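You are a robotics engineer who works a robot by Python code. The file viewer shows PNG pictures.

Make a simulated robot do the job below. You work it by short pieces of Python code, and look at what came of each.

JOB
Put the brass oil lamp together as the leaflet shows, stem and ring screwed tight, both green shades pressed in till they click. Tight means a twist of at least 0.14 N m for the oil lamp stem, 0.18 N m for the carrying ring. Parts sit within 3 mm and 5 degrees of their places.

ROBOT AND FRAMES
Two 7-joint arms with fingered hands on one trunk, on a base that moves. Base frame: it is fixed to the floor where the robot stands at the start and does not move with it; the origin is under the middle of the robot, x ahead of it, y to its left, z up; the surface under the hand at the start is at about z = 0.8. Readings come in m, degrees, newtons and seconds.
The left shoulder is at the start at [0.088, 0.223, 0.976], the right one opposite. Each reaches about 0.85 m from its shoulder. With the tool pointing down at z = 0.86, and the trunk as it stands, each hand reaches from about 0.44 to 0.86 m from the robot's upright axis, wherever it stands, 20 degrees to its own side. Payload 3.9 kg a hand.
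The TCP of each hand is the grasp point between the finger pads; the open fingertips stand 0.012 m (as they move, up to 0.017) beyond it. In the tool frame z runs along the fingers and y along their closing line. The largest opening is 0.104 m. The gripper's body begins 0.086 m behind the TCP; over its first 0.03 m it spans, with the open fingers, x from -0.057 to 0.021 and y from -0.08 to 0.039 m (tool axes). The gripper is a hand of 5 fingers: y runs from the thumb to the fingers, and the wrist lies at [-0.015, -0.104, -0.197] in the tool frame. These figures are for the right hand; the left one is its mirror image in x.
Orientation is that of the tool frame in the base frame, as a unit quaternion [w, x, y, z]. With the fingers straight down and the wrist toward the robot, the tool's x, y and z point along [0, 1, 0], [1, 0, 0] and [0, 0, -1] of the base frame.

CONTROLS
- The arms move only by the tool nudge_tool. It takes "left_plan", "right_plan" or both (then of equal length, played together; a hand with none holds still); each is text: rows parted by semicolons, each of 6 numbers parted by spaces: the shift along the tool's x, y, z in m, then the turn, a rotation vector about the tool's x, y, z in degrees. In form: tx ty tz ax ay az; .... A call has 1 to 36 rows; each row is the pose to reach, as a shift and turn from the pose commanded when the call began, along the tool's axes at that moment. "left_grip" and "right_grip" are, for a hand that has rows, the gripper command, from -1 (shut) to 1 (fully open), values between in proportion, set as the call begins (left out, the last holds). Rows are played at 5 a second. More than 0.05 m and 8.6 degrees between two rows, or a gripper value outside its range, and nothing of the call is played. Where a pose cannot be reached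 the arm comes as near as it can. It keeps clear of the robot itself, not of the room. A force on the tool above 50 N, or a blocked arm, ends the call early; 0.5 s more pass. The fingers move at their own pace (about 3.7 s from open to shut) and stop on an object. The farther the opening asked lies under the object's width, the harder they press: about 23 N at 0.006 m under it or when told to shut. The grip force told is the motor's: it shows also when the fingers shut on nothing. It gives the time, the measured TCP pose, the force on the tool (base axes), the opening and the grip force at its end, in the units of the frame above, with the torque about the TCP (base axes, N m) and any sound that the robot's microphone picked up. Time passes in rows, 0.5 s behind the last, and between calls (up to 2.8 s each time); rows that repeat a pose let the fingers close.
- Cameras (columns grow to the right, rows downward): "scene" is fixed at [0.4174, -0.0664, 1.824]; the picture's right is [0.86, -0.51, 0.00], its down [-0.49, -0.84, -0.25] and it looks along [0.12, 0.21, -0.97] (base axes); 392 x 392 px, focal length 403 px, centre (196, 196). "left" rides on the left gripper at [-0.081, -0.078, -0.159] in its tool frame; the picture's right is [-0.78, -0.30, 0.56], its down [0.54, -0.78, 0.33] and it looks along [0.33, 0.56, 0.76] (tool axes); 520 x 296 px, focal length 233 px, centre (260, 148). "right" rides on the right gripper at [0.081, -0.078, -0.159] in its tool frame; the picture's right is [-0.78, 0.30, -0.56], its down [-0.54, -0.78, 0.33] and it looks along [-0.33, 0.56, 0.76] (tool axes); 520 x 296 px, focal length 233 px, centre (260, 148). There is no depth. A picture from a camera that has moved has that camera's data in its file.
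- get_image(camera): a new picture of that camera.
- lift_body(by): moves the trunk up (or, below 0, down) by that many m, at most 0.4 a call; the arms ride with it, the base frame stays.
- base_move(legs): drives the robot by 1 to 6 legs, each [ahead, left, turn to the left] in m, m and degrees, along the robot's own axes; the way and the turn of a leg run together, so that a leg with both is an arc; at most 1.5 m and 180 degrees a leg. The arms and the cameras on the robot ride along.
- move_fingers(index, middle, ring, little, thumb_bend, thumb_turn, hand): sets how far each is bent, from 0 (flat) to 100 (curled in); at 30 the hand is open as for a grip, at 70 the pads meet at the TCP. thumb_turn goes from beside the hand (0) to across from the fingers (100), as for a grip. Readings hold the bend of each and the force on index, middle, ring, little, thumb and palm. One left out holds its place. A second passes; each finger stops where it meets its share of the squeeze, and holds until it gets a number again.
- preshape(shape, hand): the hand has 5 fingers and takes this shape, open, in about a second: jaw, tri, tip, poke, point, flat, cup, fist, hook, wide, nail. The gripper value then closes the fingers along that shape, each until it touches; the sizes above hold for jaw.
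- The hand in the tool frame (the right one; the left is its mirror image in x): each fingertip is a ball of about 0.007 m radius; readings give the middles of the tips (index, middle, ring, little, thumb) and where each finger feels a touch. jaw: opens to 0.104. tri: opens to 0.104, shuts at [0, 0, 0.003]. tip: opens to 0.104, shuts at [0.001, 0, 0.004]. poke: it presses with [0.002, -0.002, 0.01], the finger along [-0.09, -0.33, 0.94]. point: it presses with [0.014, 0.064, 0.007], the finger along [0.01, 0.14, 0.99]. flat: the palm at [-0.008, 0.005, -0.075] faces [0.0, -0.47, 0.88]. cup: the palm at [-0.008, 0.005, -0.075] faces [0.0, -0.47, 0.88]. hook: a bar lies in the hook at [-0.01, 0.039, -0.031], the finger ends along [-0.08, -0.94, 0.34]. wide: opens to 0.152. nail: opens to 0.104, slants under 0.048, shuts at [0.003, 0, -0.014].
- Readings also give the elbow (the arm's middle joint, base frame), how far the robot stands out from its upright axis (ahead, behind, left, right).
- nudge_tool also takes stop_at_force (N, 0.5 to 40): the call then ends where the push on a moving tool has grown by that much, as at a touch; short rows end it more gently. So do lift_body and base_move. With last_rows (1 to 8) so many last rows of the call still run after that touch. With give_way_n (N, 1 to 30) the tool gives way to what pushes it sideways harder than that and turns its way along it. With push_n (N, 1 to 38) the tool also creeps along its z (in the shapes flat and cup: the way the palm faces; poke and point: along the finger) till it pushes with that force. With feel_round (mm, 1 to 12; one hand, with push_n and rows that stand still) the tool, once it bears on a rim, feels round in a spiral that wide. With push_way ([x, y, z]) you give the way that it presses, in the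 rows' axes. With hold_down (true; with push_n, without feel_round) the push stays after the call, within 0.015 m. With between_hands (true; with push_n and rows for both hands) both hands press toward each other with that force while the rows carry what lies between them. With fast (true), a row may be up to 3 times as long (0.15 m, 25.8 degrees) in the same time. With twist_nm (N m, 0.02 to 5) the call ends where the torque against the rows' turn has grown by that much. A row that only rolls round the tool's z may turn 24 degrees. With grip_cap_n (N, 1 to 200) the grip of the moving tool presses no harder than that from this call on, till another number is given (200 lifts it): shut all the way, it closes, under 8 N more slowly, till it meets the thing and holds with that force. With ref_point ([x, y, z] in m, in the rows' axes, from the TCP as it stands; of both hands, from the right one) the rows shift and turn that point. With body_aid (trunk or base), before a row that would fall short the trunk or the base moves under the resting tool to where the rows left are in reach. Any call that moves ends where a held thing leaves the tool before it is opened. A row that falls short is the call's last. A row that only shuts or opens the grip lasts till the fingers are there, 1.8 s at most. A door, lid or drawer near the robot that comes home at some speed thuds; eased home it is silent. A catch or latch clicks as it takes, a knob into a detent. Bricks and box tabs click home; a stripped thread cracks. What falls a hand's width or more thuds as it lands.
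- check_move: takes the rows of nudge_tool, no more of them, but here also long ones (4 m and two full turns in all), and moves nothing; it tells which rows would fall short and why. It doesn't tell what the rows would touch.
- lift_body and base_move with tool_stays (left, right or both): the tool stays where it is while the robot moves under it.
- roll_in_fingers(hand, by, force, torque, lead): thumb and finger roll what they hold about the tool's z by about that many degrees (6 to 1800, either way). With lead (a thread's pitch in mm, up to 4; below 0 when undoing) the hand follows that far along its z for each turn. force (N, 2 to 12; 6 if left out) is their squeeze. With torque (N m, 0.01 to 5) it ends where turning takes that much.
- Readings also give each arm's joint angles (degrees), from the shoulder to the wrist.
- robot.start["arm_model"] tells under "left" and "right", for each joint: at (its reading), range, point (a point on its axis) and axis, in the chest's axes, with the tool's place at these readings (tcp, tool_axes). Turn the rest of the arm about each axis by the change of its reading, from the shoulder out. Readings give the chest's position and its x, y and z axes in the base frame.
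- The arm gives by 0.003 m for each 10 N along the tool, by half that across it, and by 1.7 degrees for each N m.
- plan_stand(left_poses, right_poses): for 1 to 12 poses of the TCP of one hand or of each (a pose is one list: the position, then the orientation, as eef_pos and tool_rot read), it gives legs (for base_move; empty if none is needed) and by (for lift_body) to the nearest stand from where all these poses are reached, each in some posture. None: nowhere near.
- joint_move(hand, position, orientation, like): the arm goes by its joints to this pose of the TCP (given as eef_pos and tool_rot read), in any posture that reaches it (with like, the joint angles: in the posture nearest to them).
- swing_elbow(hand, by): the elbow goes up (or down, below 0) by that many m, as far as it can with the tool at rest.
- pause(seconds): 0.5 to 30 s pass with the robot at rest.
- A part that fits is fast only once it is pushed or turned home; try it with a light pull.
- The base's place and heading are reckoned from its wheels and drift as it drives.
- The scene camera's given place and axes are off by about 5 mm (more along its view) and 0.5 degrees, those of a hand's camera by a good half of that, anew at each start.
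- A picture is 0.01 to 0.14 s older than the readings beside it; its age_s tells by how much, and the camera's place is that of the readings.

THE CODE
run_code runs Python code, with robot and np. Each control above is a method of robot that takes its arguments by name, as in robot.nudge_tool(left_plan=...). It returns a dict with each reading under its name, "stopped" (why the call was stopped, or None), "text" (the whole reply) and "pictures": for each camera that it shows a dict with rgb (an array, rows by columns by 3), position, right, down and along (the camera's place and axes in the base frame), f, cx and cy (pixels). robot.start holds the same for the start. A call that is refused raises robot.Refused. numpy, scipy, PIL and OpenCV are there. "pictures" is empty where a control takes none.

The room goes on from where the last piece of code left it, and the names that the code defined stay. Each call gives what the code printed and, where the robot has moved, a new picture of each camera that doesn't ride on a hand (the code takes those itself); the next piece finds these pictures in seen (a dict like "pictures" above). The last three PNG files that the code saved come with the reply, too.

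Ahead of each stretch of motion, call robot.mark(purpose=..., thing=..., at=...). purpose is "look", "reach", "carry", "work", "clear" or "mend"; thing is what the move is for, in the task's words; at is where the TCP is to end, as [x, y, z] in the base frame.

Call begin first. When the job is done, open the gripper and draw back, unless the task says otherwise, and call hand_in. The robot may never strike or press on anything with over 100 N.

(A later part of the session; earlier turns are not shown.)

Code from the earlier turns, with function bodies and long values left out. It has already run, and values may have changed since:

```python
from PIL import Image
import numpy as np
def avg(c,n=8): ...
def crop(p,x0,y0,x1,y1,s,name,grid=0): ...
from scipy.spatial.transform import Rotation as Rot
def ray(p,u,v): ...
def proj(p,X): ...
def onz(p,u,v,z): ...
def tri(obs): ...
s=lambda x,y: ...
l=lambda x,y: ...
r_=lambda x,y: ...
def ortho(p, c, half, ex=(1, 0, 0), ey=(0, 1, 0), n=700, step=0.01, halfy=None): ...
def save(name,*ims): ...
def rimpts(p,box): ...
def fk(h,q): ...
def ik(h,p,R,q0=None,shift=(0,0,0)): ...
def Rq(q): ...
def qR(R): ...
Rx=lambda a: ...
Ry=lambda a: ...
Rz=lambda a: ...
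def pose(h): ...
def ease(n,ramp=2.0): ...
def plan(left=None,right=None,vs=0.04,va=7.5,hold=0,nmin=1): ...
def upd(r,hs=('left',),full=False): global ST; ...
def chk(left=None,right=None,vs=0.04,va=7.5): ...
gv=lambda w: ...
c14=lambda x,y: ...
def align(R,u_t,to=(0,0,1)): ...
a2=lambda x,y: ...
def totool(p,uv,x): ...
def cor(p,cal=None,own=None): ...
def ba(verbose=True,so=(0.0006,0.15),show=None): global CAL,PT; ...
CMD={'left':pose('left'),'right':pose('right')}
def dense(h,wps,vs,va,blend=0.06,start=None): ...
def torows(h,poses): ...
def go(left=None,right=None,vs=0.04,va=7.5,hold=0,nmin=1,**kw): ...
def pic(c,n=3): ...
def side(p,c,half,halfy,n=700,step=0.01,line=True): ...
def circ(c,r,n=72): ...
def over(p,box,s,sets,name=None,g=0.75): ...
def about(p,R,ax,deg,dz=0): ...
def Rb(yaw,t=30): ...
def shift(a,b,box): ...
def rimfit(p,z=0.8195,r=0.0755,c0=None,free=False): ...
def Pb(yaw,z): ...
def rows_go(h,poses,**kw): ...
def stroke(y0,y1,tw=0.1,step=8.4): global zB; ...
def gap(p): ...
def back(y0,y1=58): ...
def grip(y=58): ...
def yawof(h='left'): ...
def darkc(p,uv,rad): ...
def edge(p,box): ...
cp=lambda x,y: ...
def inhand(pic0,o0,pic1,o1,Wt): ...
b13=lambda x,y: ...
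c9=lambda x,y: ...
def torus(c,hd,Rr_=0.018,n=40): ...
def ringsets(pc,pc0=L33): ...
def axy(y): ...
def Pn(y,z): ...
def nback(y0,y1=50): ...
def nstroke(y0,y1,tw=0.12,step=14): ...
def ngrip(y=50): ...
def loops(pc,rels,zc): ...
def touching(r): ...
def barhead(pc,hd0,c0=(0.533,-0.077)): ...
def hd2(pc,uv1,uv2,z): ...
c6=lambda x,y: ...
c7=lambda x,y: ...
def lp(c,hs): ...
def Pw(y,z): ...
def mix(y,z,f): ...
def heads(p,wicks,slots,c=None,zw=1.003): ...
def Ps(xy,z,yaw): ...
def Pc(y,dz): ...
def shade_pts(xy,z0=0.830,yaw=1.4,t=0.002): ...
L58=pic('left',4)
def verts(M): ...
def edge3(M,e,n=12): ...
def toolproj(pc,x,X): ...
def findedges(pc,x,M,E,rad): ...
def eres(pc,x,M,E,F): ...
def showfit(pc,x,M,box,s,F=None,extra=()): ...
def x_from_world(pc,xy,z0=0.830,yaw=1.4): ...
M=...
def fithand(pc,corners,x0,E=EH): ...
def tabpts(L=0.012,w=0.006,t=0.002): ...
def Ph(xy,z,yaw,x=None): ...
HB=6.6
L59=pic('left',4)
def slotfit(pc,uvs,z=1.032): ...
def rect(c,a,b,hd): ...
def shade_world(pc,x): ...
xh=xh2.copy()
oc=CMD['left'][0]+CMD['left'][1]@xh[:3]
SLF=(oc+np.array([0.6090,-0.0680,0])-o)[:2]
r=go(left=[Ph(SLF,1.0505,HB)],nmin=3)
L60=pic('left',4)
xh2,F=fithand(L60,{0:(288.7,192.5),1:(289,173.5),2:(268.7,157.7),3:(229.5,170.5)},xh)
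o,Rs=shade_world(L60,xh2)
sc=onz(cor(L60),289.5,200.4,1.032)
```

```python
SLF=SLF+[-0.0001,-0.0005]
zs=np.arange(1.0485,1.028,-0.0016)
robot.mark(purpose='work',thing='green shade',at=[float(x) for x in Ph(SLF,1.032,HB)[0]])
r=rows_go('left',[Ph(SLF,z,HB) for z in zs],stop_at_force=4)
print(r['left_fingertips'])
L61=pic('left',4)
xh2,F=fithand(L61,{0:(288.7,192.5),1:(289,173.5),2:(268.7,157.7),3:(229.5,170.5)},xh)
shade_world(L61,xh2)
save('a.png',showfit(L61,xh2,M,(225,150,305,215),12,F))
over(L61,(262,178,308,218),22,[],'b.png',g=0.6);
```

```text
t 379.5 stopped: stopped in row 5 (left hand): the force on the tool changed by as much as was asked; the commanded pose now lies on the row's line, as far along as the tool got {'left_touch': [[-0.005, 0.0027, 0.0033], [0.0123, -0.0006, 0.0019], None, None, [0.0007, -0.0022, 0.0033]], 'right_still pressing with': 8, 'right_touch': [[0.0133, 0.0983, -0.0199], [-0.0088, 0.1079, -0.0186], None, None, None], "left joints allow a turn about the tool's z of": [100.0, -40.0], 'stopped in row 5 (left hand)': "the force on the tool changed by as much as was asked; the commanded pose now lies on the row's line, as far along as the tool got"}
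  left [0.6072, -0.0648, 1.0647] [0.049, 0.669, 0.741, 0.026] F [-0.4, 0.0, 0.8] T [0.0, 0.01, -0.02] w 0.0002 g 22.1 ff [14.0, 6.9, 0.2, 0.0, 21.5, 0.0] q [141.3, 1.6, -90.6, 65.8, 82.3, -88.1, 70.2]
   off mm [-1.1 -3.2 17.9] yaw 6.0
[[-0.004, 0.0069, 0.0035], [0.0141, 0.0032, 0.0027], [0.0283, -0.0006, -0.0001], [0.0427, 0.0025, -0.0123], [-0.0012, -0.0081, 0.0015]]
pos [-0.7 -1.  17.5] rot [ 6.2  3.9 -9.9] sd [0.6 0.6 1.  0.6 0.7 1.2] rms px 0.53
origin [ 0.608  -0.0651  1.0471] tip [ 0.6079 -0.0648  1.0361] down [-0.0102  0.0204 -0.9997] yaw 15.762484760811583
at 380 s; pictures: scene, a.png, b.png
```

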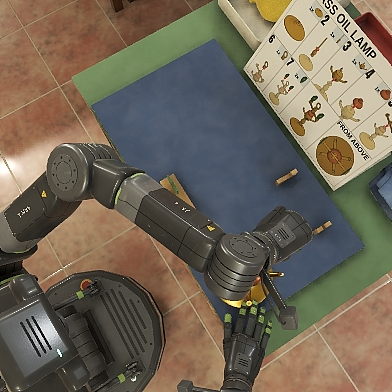

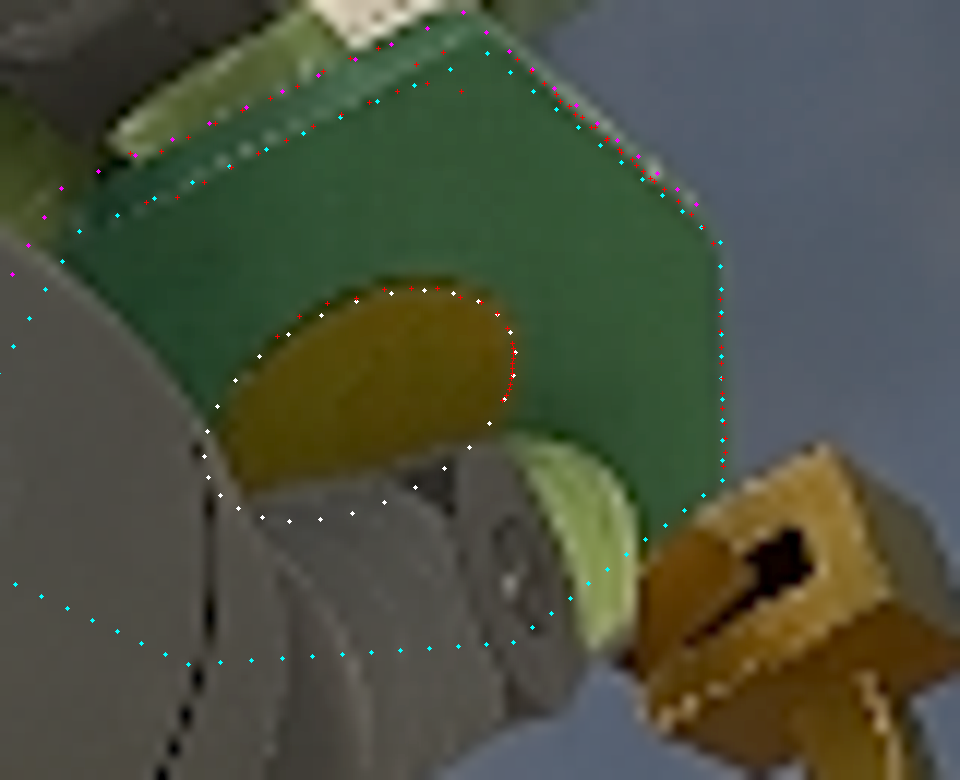

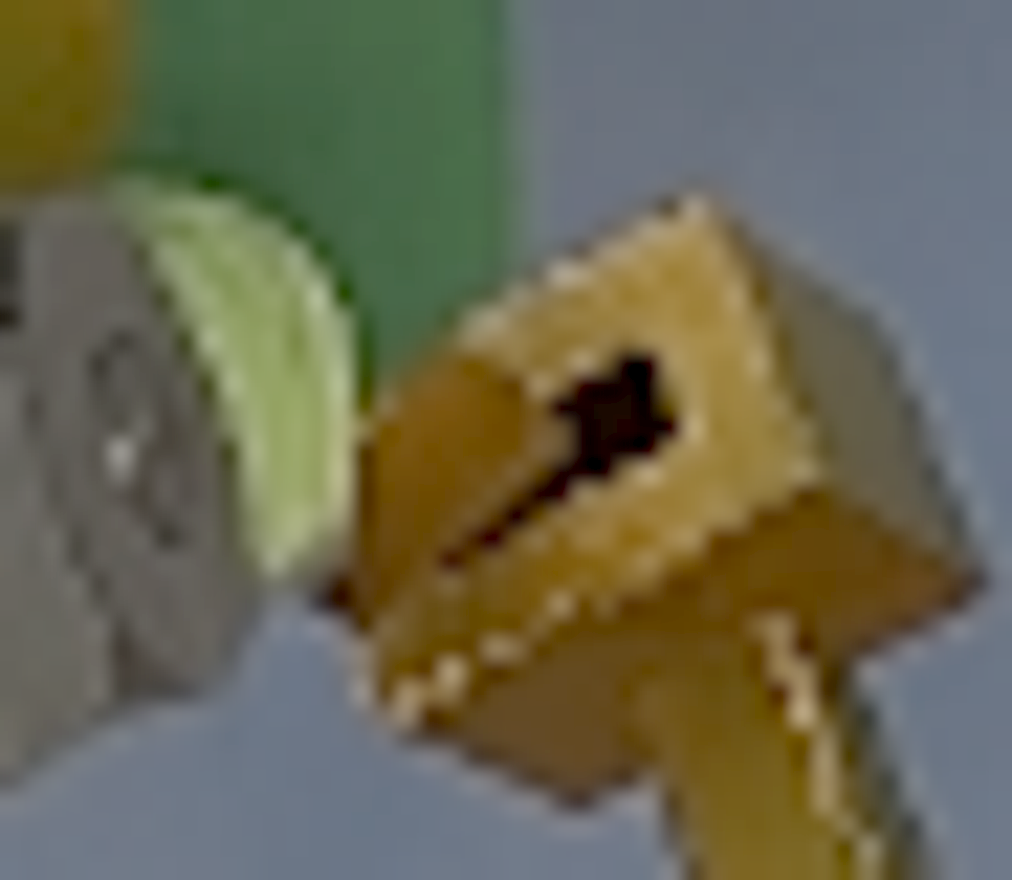

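```python
CMD['left']=Ph(SLF,1.0465,HB)
robot.mark(purpose='mend',thing='green shade',at=[float(x) for x in Ph(SLF,1.0485,HB)[0]])
r=rows_go('left',[Ph(SLF,1.0485,HB)]*2,left_grip=-1,grip_cap_n=13)
print(r['left_fingertips'])
L62=pic('left',4)
xh2,F=fithand(L62,{0:(288.7,192.5),1:(289,173.5),2:(268.7,157.7),3:(229.5,170.5)},xh)
shade_world(L62,xh2)
save('a.png',showfit(L62,xh2,M,(225,150,305,215),12,F))
over(L62,(262,178,308,218),22,[],'b.png',g=0.6);
```

```text
t 380.5 stopped: None {'left_touch': [[-0.0072, 0.0024, 0.0037], [0.0103, -0.0003, 0.0033], [0.0225, -0.0009, -0.0018], None, [-0.0013, -0.0032, 0.003]], 'right_still pressing with': 8, 'right_touch': [None, [-0.0094, 0.1078, -0.0171], None, None, None], "left joints allow a turn about the tool's z of": [100.0, -30.0]}
  left [0.6075, -0.0631, 1.0675] [0.05, 0.669, 0.741, 0.027] F [0.4, 0.7, 0.0] T [0.0, 0.02, 0.01] w 0.0002 g 13.6 ff [7.3, 5.5, 1.8, 0.1, 12.9, 0.0] q [141.4, 1.4, -90.5, 65.3, 82.4, -88.2, 69.9]
   off mm [-0.8 -1.5  1.5] yaw 6.0
[[-0.0058, 0.0052, 0.0037], [0.0111, 0.0048, 0.004], [0.0267, -0.001, -0.0006], [0.0427, 0.0025, -0.0123], [-0.0013, -0.0083, 0.0027]]
pos [-2.7 -5.2 19.2] rot [  8.9   3.4 -12.6] sd [0.7 0.8 1.4 0.8 0.7 1.2] rms px 0.56
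origin [ 0.605 -0.068  1.048] tip [ 0.6044 -0.068   1.037 ] down [-0.0546  0.0007 -0.9985] yaw 18.49737609845437
at 380 s; pictures: scene, a.png, b.png
```

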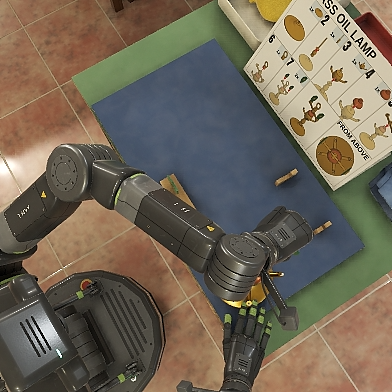

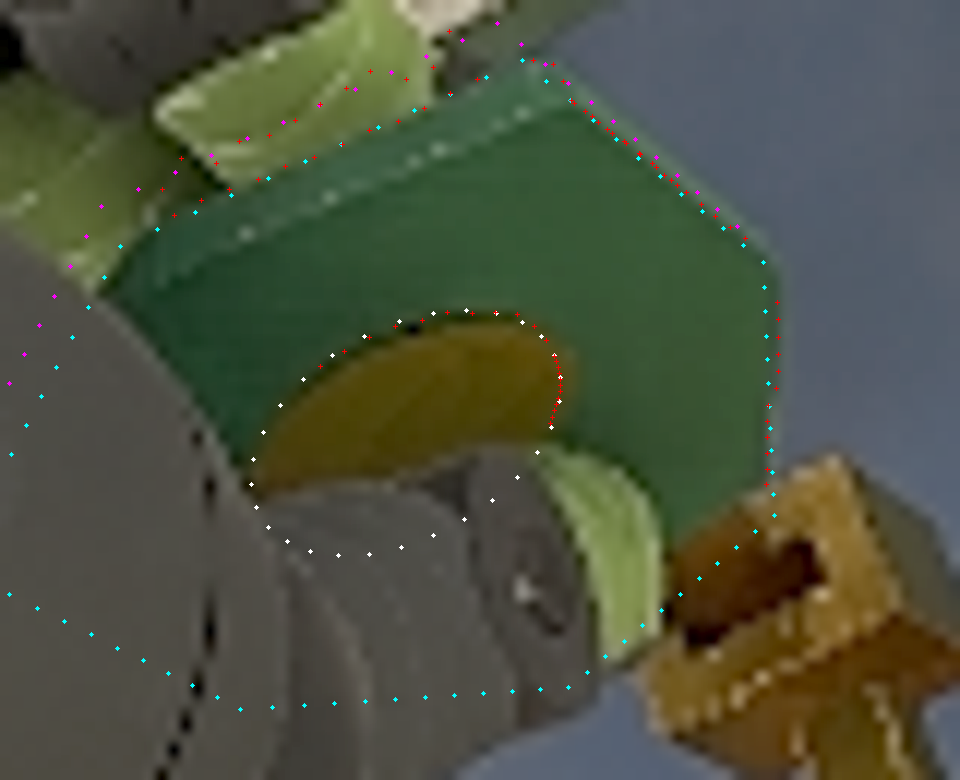

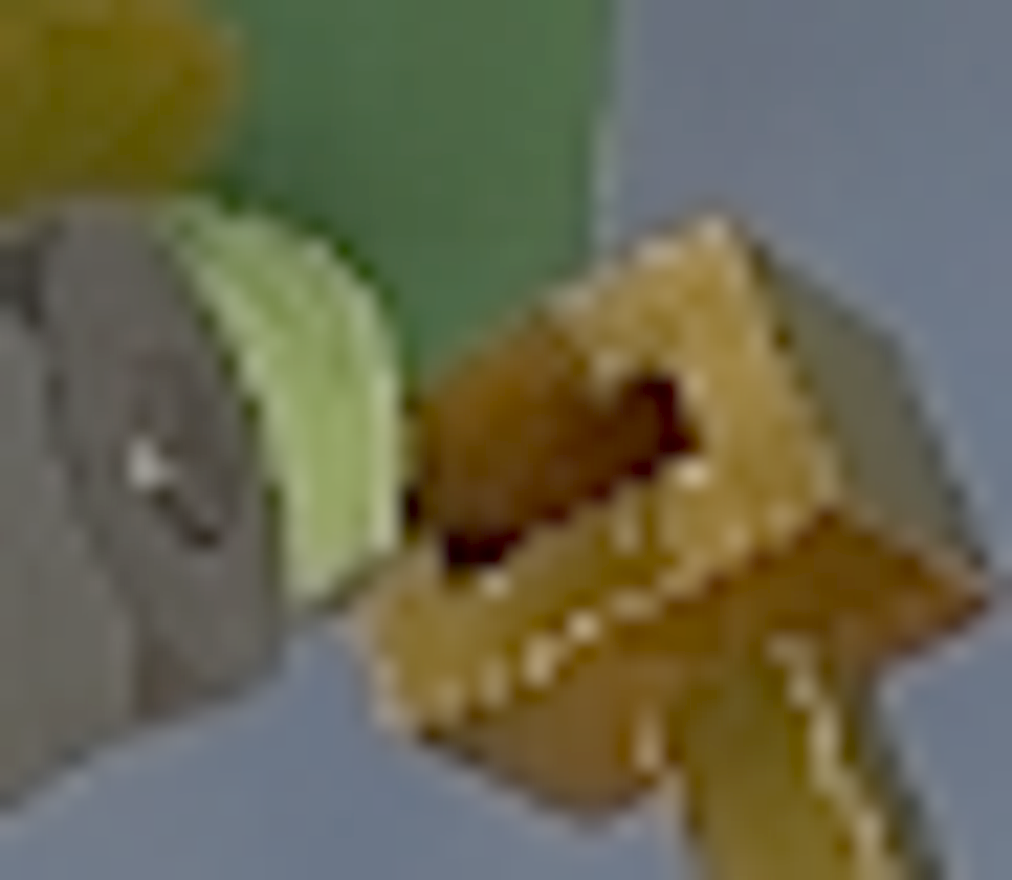

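```python
EH=[('e',0,-1,.12,.85),('e',1,1,.25,.85),('e',2,1,.1,.85),('e',2,-1,.1,.85),('b',0,-1,95,200),('e',6,-1,.55,.9)]
xh2,F=fithand(L62,{0:(289.3,190.4),1:(290,173.3),2:(272.9,158.3),3:(237.5,173.7)},xh,EH)
shade_world(L62,xh2); print(onz(cor(L62),262+568/22,178+476/22,1.032))
save('a.png',showfit(L62,xh2,M,(225,150,305,215),12,F,[tabpts(0.014,0.0058,0.0018)]))
```

```text
pos [-3.1 -1.7 19.4] rot [ 3.6  2.5 -4.5] sd [0.6 0.5 1.2 0.4 0.6 1. ] rms px 0.33
origin [ 0.6085 -0.068   1.0481] tip [ 0.609  -0.0679  1.0371] down [ 0.0415  0.01   -0.9991] yaw 10.495229528891162
[ 0.6088 -0.0682  1.032 ]
at 380 s; pictures: a.png
```

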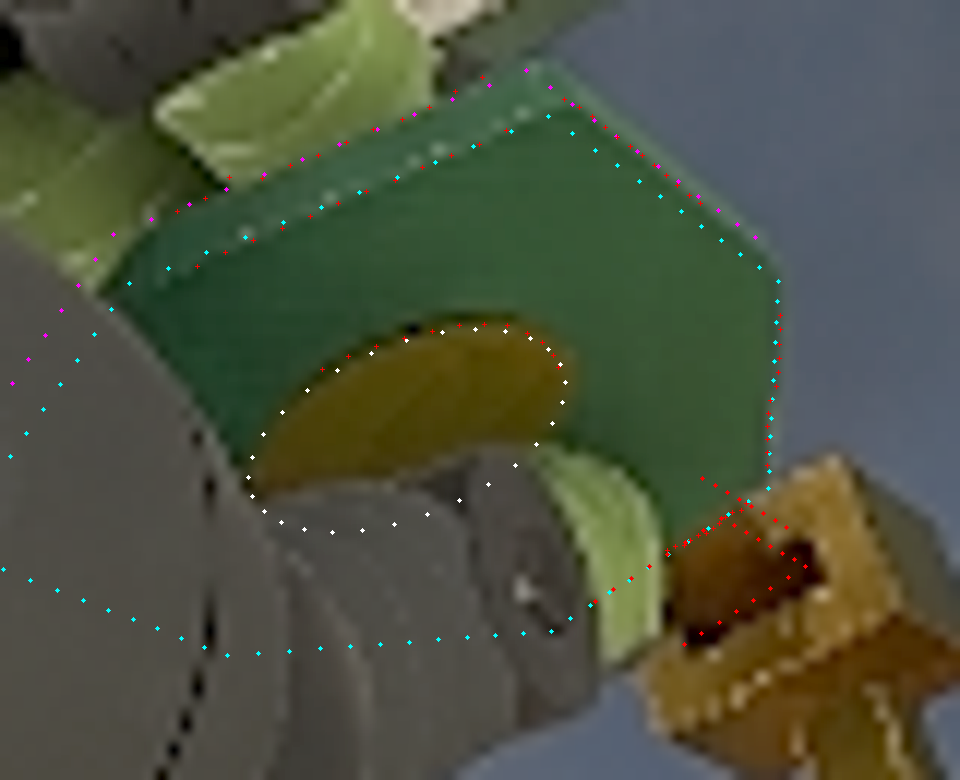

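```python
xh=xh2.copy()
tipc=CMD['left'][0]+CMD['left'][1]@(xh[:3]+Rot.from_rotvec(xh[3:]).apply([0,0,0.014]))
SLF=tipc[:2]+[-0.0003,-0.0002]; z0=tipc[2]+0.014; print(SLF,z0)
zs=np.r_[z0,np.arange(z0-0.001,1.027,-0.0016)]
zr0=pose('left')[0][2]-CMD['left'][0][2]
robot.mark(purpose='work',thing='green shade',at=[float(x) for x in Ph(SLF,1.032,HB)[0]])
r=rows_go('left',[Ph(SLF,z,HB) for z in zs],stop_at_force=5)
print(r['left_fingertips'])
L63=pic('left',4)
shade_world(L63,xh)
save('a.png',showfit(L63,xh,M,(225,150,305,215),12))
```

```text
[ 0.6095 -0.0653] 1.0465990883363572
t 382.2 stopped: stopped in row 6 (left hand): the force on the tool changed by as much as was asked; the commanded pose now lies on the row's line, as far along as the tool got {'left_touch': [[-0.0058, 0.0022, 0.0049], [0.0112, -0.0006, 0.0032], [0.0223, -0.0004, -0.0022], None, [-0.0002, -0.0028, 0.0033]], 'right_still pressing with': 8, 'right_touch': [[0.0116, 0.0981, -0.0193], [-0.0093, 0.1076, -0.0168], None, None, None], "left joints allow a turn about the tool's z of": [100.0, -40.0], 'stopped in row 6 (left hand)': "the force on the tool changed by as much as was asked; the commanded pose now lies on the row's line, as far along as the tool got"}
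  left [0.6097, -0.0636, 1.0664] [0.039, 0.696, 0.717, 0.008] F [-0.2, -0.2, 1.5] T [-0.02, 0.0, -0.02] w 0.0002 g 13.4 ff [7.2, 4.8, 3.4, 0.0, 12.5, 0.1] q [140.0, 2.2, -88.7, 63.8, 83.8, -87.2, 64.7]
   off mm [-0.1 -2.2 19. ] yaw 1.8
[[-0.0058, 0.0052, 0.0037], [0.0124, 0.0047, 0.004], [0.0268, -0.001, -0.0003], [0.0427, 0.0025, -0.0123], [-0.0013, -0.0083, 0.0027]]
origin [ 0.6083 -0.0675  1.0459] tip [ 0.6083 -0.0675  1.0349] down [ 0.0005 -0.0009 -1.    ] yaw 6.4807730923416145
at 382 s; pictures: scene, a.png
```

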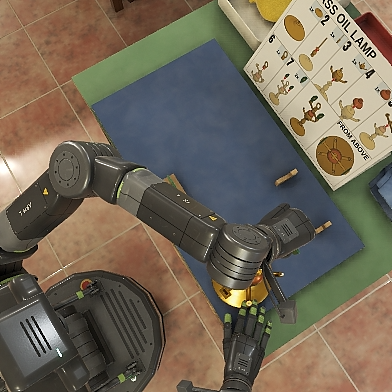

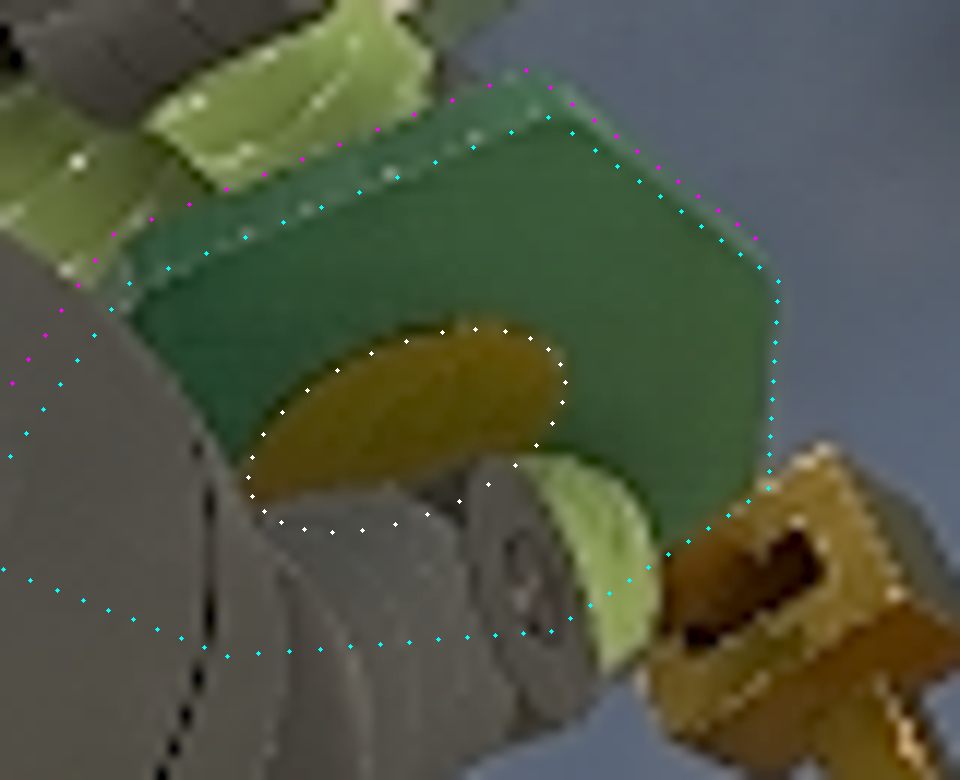

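```python
L63=pic('left',10)
def big(p,box,s,lo=0,hi=190,g=0.6):
    im=np.array(Image.fromarray(p['rgb']).crop(box).resize(((box[2]-box[0])*s,(box[3]-box[1])*s),Image.LANCZOS)).astype(float)
    return np.clip(255*np.clip((im-lo)/(hi-lo),0,1)**g,0,255).astype(np.uint8)
save('b.png',big(L62,(274,184,304,214),22),big(L63,(274,184,304,214),22))
save('a.png',big(L59,(274,184,304,214),22),big(L58,(274,184,304,214),22))
R63=pic('right',3); crop(R63,0,0,520,296,2,'c.png')
print(onz(cor(L63),287.8,199.2,1.032))
```

```text
[ 0.6073 -0.0688  1.032 ]
at 382 s; pictures: b.png, a.png, c.png
```

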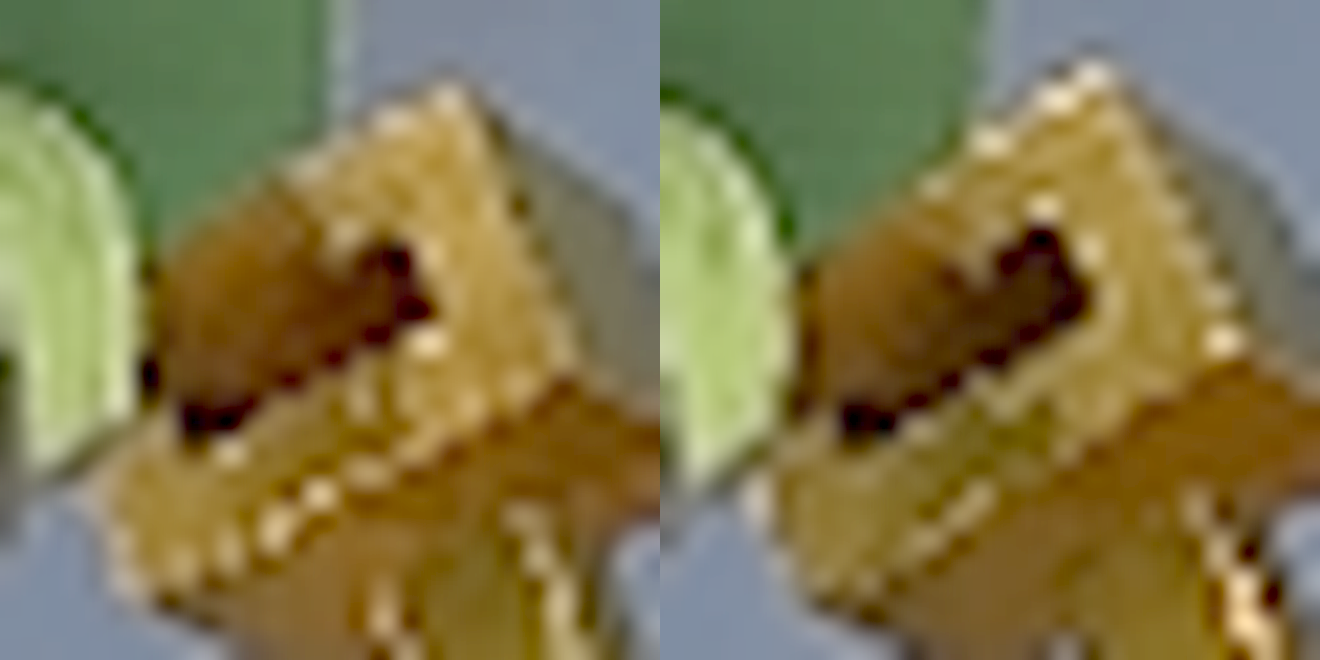

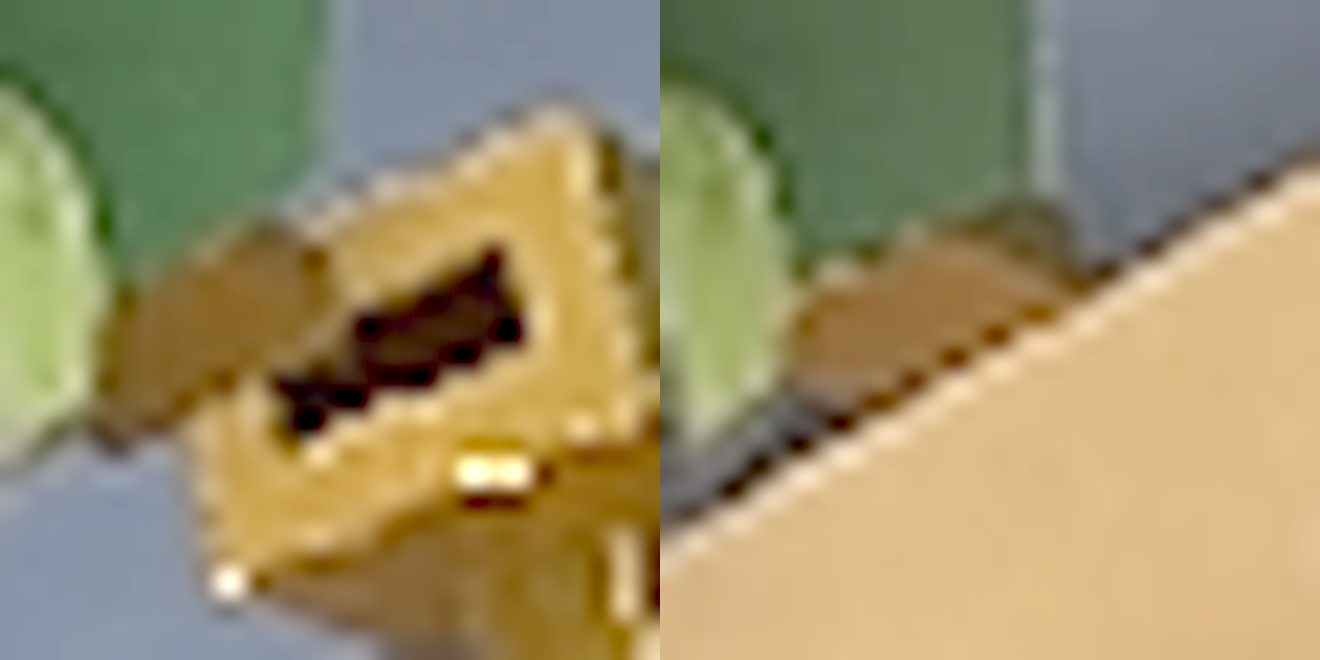

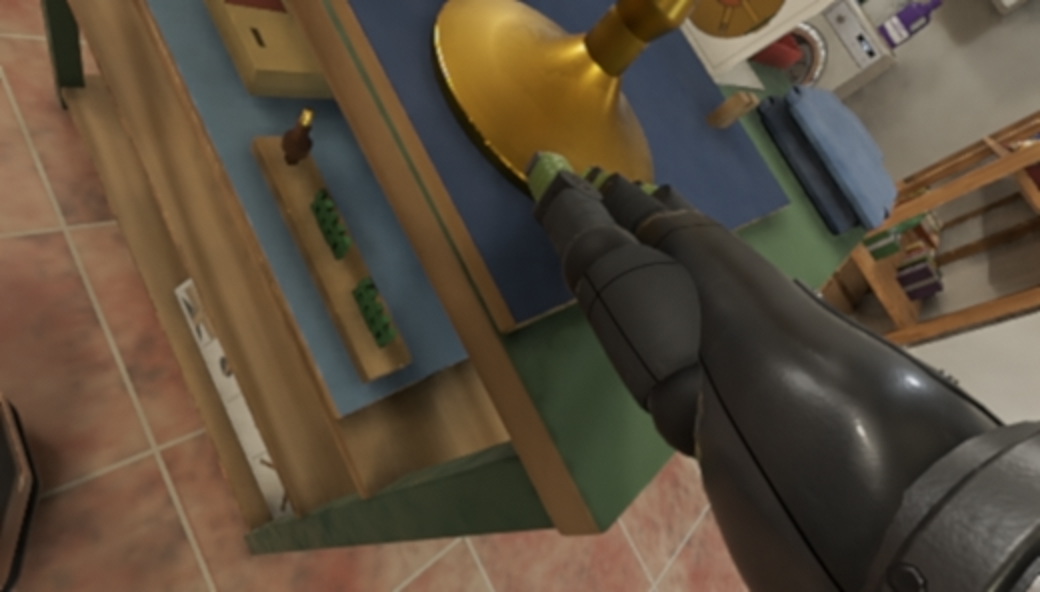

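```python
CMD['left']=Ph(SLF,1.045,HB)
SLF=SLF+[-0.0008,-0.0010]
zs=np.r_[1.046,1.0458,np.arange(1.0445,1.027,-0.0016)]
r=rows_go('left',[Ph(SLF,z,HB) for z in zs],stop_at_force=6)
print(r['left_fingertips'])
L64=pic('left',6)
shade_world(L64,xh)
save('a.png',showfit(L64,xh,M,(225,150,305,215),12))
save('b.png',big(L63,(270,180,300,210),22),big(L64,(270,180,300,210),22))
```

```text
t 384.1 stopped: stopped in row 7 (left hand): the force on the tool changed by as much as was asked; the commanded pose now lies on the row's line, as far along as the tool got {'left_touch': [[-0.0058, 0.0011, 0.0042], [0.0102, 0.0011, 0.0035], [0.0231, 0.0003, -0.0017], None, [-0.0004, -0.0028, 0.0032]], 'right_still pressing with': 8, 'right_touch': [None, [-0.009, 0.1062, -0.0143], None, None, None], "left joints allow a turn about the tool's z of": [100.0, -40.0], 'stopped in row 7 (left hand)': "the force on the tool changed by as much as was asked; the commanded pose now lies on the row's line, as far along as the tool got"}
  left [0.607, -0.0624, 1.0652] [0.039, 0.696, 0.717, 0.008] F [-0.2, 0.8, 2.3] T [0.0, -0.01, -0.03] w 0.0002 g 12.7 ff [7.3, 5.0, 2.3, 0.0, 12.7, 0.0] q [139.8, 2.2, -88.5, 64.1, 83.6, -87.3, 65.0]
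   off mm [-2.   0.  17.3] yaw 1.8
[[-0.0058, 0.0052, 0.0037], [0.0112, 0.0049, 0.0031], [0.0281, -0.0003, -0.0007], [0.0427, 0.0025, -0.0123], [0.0, -0.0078, 0.0032]]
origin [ 0.6083 -0.0673  1.0458] tip [ 0.6083 -0.0673  1.0348] down [ 0.002   0.0005 -1.    ] yaw 6.500451485991666
at 384 s; pictures: scene, a.png, b.png
```

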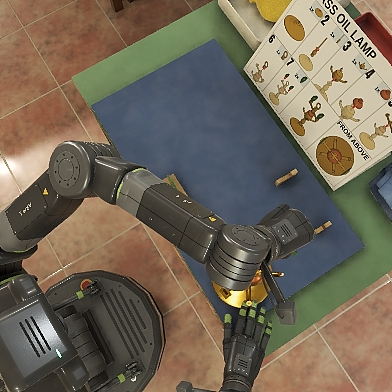

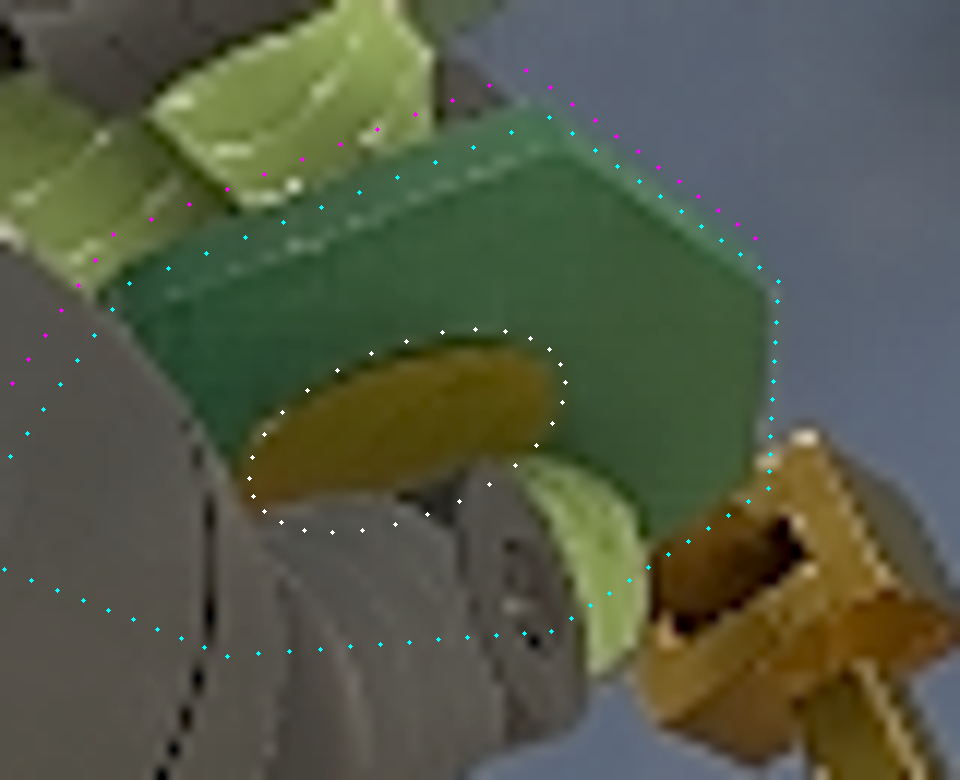

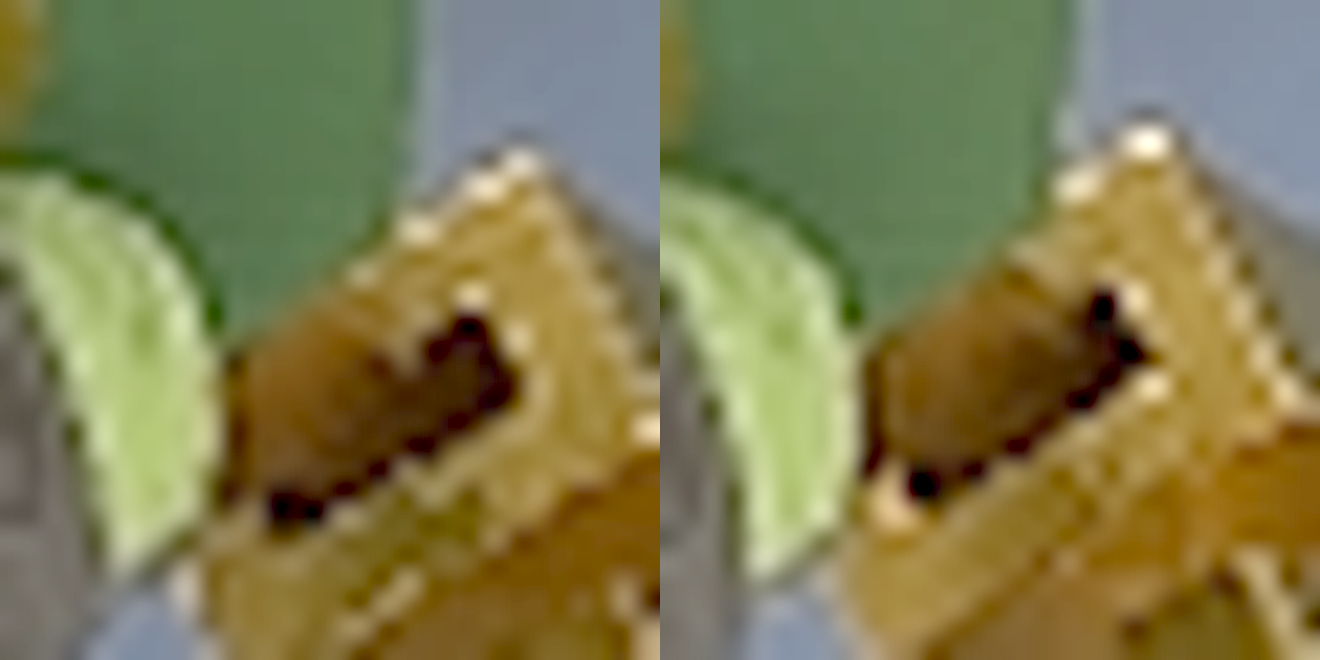

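```python
xh2,F=fithand(L64,{0:(288,188.8),1:(289.8,174.3),2:(271.5,161.5),3:(235.5,176)},xh,EH)
shade_world(L64,xh2); print(onz(cor(L64),286.5,198.3,1.032), L64['pose'][0], L63['pose'][0], L62['pose'][0], L61['pose'][0], L60['pose'][0])
save('a.png',showfit(L64,xh2,M,(225,150,305,215),12,F,[tabpts(0.014,0.0058,0.0018)]))
for p in (L60,L61,L62,L63,L64): print(rimfit(p,c0=(0.537,-0.076)))
save('b.png',over(L63,(270,170,400,296),5,[]),over(L64,(270,170,400,296),5,[]))
```

```text
pos [-2.8 -0.8 19.1] rot [ 1.6  0.8 -0.7] sd [0.6 0.5 1.1 0.3 0.7 0.9] rms px 0.41
origin [ 0.6091 -0.067   1.0462] tip [ 0.6096 -0.0673  1.0352] down [ 0.0394 -0.0268 -0.9989] yaw 2.652181600286336
[ 0.6087 -0.0678  1.032 ] [ 0.6086 -0.0634  1.0652] [ 0.6086 -0.0636  1.0652] [ 0.6078 -0.0643  1.0675] [ 0.607  -0.0638  1.0646] [ 0.6072 -0.0628  1.0688]
(array([ 0.535 , -0.0749,  0.0772]), 39, np.float64(0.0007343797293288028))
(array([ 0.5349, -0.0756,  0.0772]), 39, np.float64(0.0010856062545291415))
(array([ 0.5358, -0.0755,  0.0775]), 39, np.float64(0.0011176537594550346))
(array([ 0.5344, -0.076 ,  0.0768]), 36, np.float64(0.00035390143795196186))
(array([ 0.536 , -0.0751,  0.0769]), 35, np.float64(0.0004042499431407267))
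at 384 s; pictures: a.png, b.png
```

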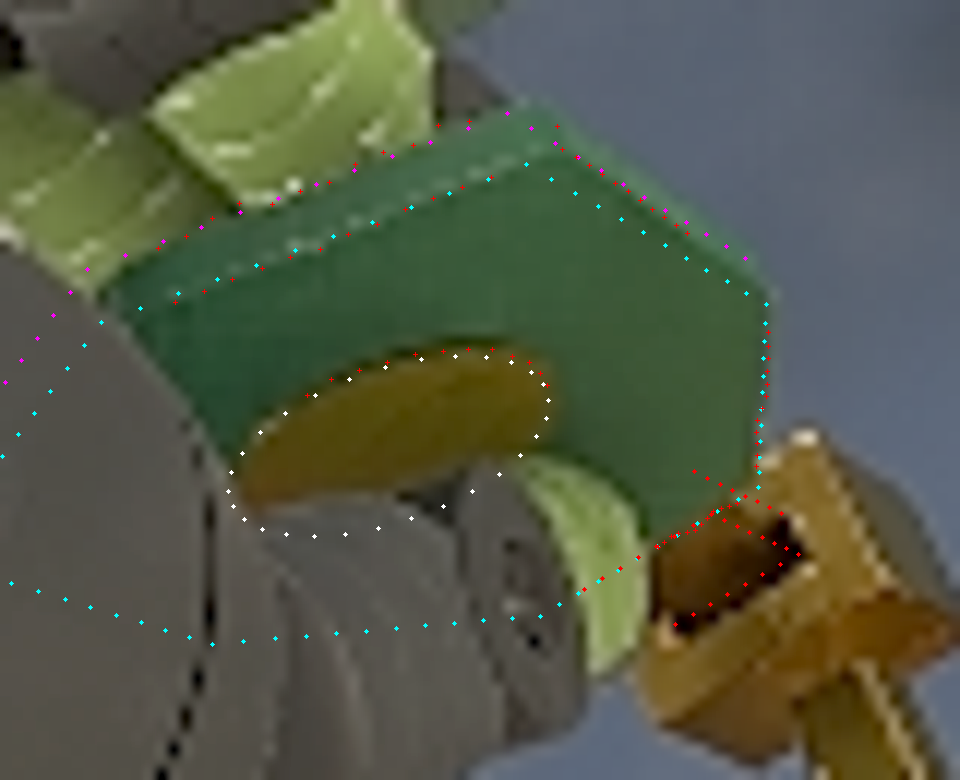

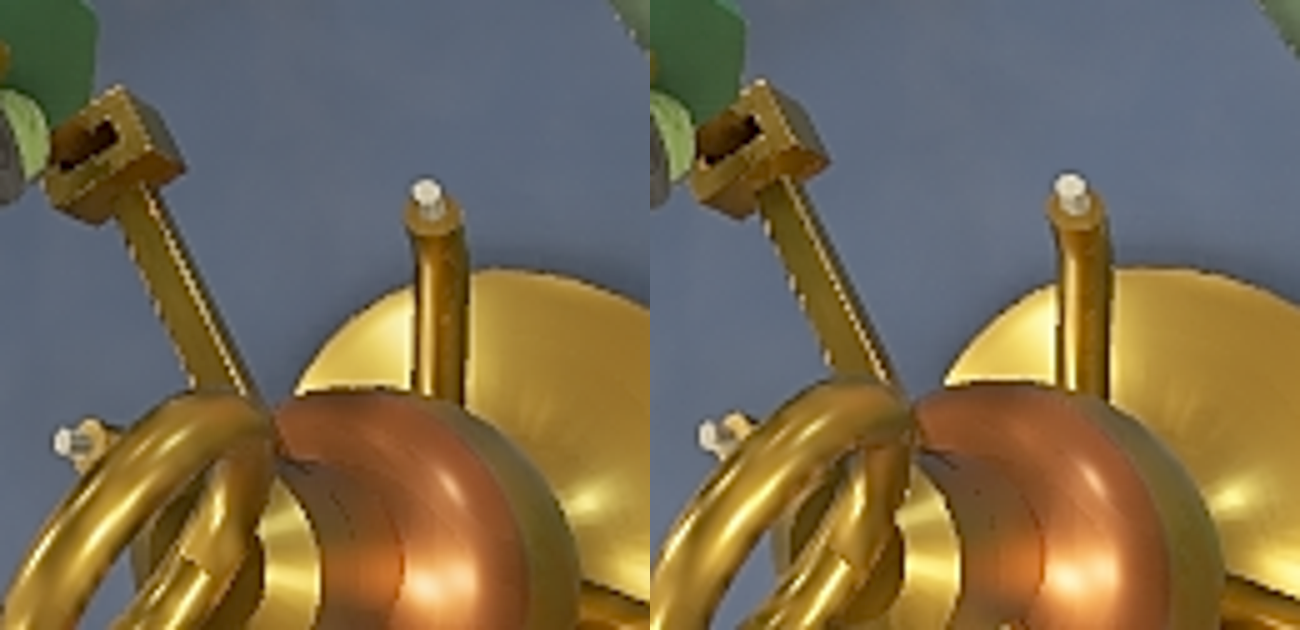

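```python
CMD['left']=Ph(SLF,1.0448,HB)
SLF=SLF+[-0.0004,0]
r=rows_go('left',[Ph(SLF,1.0468,HB+1)])
L65=pic('left',6)
xh2,F=fithand(L65,{0:(288.5,189.5),1:(289.8,174),2:(272,160),3:(236.5,175)},xh,EH)
shade_world(L65,xh2)
save('a.png',showfit(L65,xh2,M,(225,150,305,215),12,F))
save('b.png',big(L64,(270,180,300,210),22),big(L65,(270,180,300,210),22))
```

```text
t 385.1 stopped: None {'left_touch': [[-0.006, 0.001, 0.004], [0.011, 0.0008, 0.0044], [0.0225, -0.0001, -0.0016], None, [0.0, -0.0031, 0.0029]], 'right_still pressing with': 8, 'right_touch': [[0.0124, 0.0986, -0.0203], [-0.0091, 0.1063, -0.0178], None, None, None], "left joints allow a turn about the tool's z of": [100.0, -40.0]}
  left [0.6072, -0.0636, 1.0669] [0.038, 0.689, 0.723, 0.01] F [-0.6, -0.9, -1.4] T [-0.03, 0.0, 0.0] w 0.0002 g 12.9 ff [7.0, 4.8, 2.2, 0.0, 12.3, 0.1] q [140.1, 1.8, -88.6, 63.8, 83.5, -88.0, 65.8]
   off mm [-1.3 -1.2  0.7] yaw 2.8
pos [-2.4 -0.7 19.2] rot [ 1.4  1.9 -0.9] sd [0.6 0.5 1.2 0.3 0.7 0.9] rms px 0.45
origin [ 0.6091 -0.068   1.0484] tip [ 0.6096 -0.0681  1.0374] down [ 0.0433 -0.0062 -0.999 ] yaw 3.8508156259879653
at 385 s; pictures: scene, a.png, b.png
```

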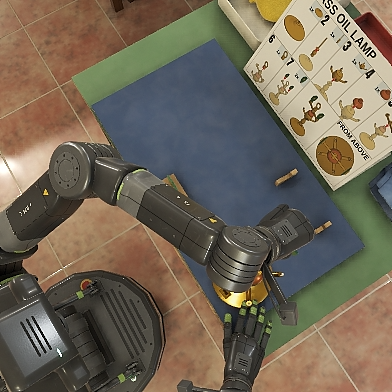

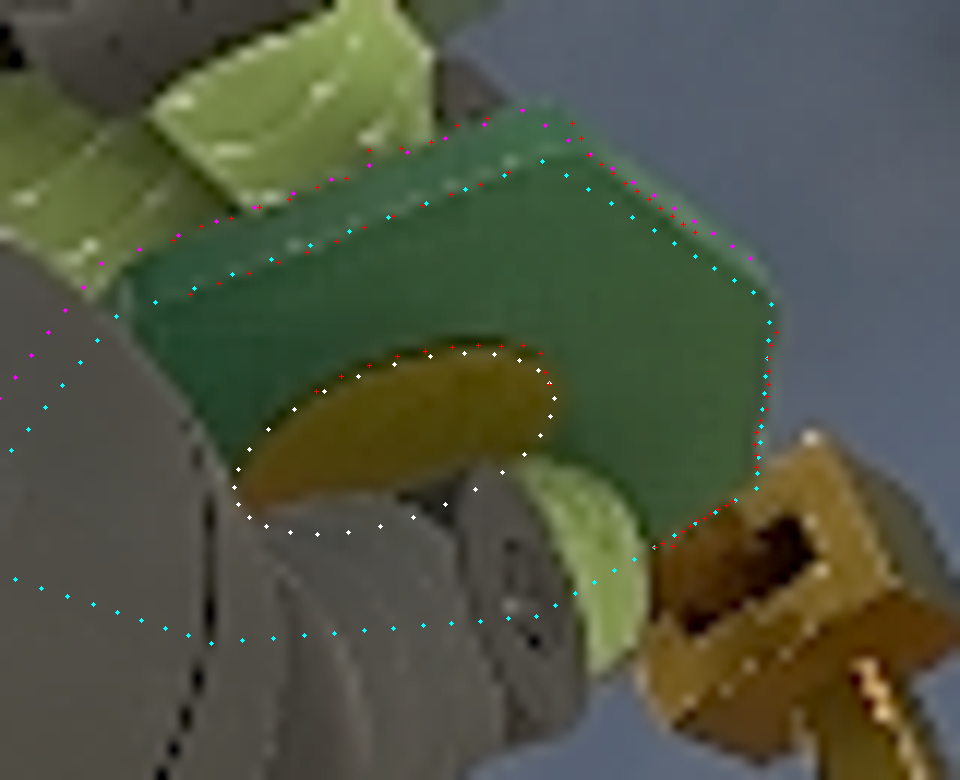

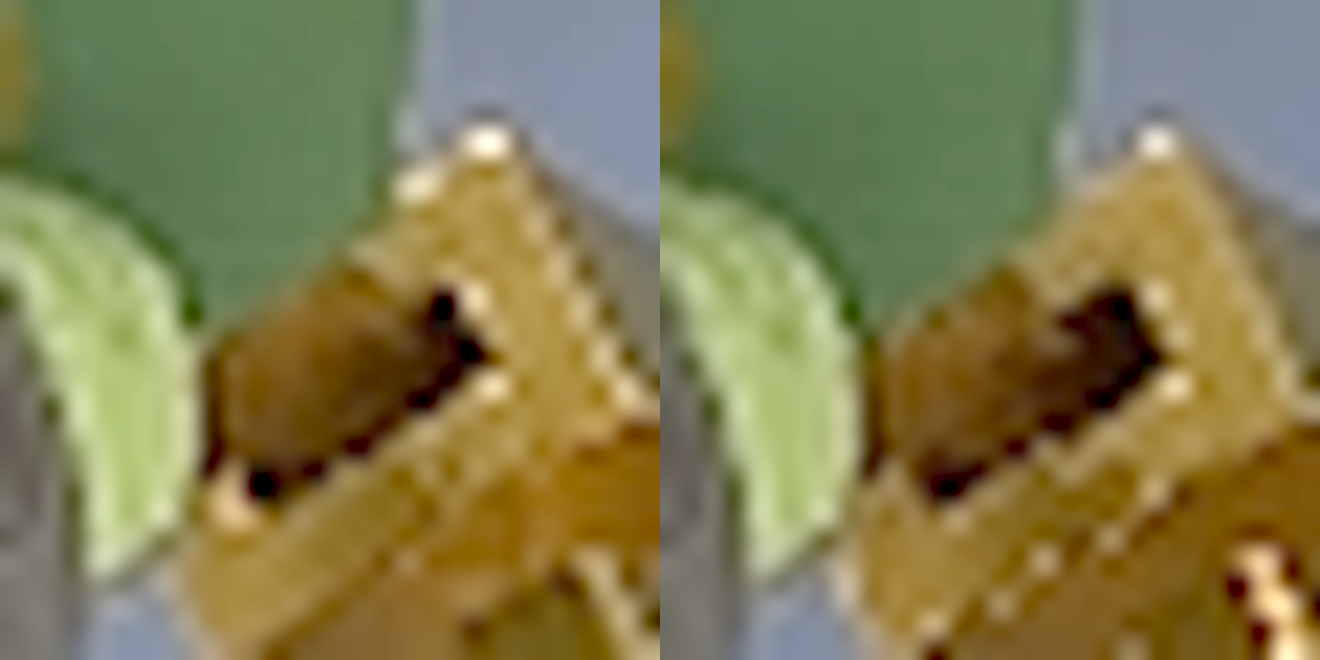

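```python
xh=xh2.copy()
o,Rs=shade_world(L65,xh); tipw=o+Rs@[0,0,0.014]; sc=onz(cor(L65),287.1,198.2,1.032); print(tipw,sc)
tipc=CMD['left'][0]+CMD['left'][1]@(xh[:3]+Rot.from_rotvec(xh[3:]).apply([0,0,0.014]))
d=np.clip((sc-tipw)[:2],-0.0016,0.0016); print(d)
SLF=tipc[:2]+d; z0=tipc[2]+0.014; print(SLF,z0)
zs=np.r_[z0,z0-0.0005,np.arange(z0-0.0018,1.027,-0.0016)]
r=rows_go('left',[Ph(SLF,z,HB) for z in zs],stop_at_force=6)
L66=pic('left',6)
shade_world(L66,xh)
save('a.png',showfit(L66,xh,M,(225,150,305,215),12))
save('b.png',big(L64,(270,180,300,210),22),big(L66,(270,180,300,210),22))
```

```text
origin [ 0.6091 -0.068   1.0484] tip [ 0.6096 -0.0681  1.0374] down [ 0.0433 -0.0062 -0.999 ] yaw 3.8508156259879653
[ 0.6097 -0.0681  1.0344] [ 0.6094 -0.0688  1.032 ]
[-0.0003 -0.0007]
[ 0.6095 -0.0664] 1.0470394467042312
t 387.0 stopped: stopped in row 7 (left hand): the force on the tool changed by as much as was asked; the commanded pose now lies on the row's line, as far along as the tool got {'left_touch': [[-0.006, 0.0009, 0.0039], [0.0097, 0.0002, 0.0042], [0.0221, 0.0003, -0.0036], None, [-0.0001, -0.0031, 0.0031]], 'right_still pressing with': 8, 'right_touch': [None, [-0.0096, 0.1074, -0.0152], None, None, None], "left joints allow a turn about the tool's z of": [90.0, -30.0], 'stopped in row 7 (left hand)': "the force on the tool changed by as much as was asked; the commanded pose now lies on the row's line, as far along as the tool got"}
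  left [0.607, -0.0662, 1.0642] [0.02, 0.674, 0.738, -0.004] F [-0.6, -0.5, 3.0] T [-0.03, 0.02, 0.02] w 0.0002 g 13.1 ff [7.0, 4.8, 2.7, 0.0, 12.6, 0.0] q [139.7, -0.6, -88.5, 59.0, 84.6, -90.4, 65.0]
   off mm [-2.4 -2.9 17.4] yaw 5.2
origin [ 0.6087 -0.0673  1.0459] tip [ 0.6087 -0.0673  1.0349] down [-0.0029 -0.0001 -1.    ] yaw 6.22625465936634
at 387 s; pictures: scene, a.png, b.png
```

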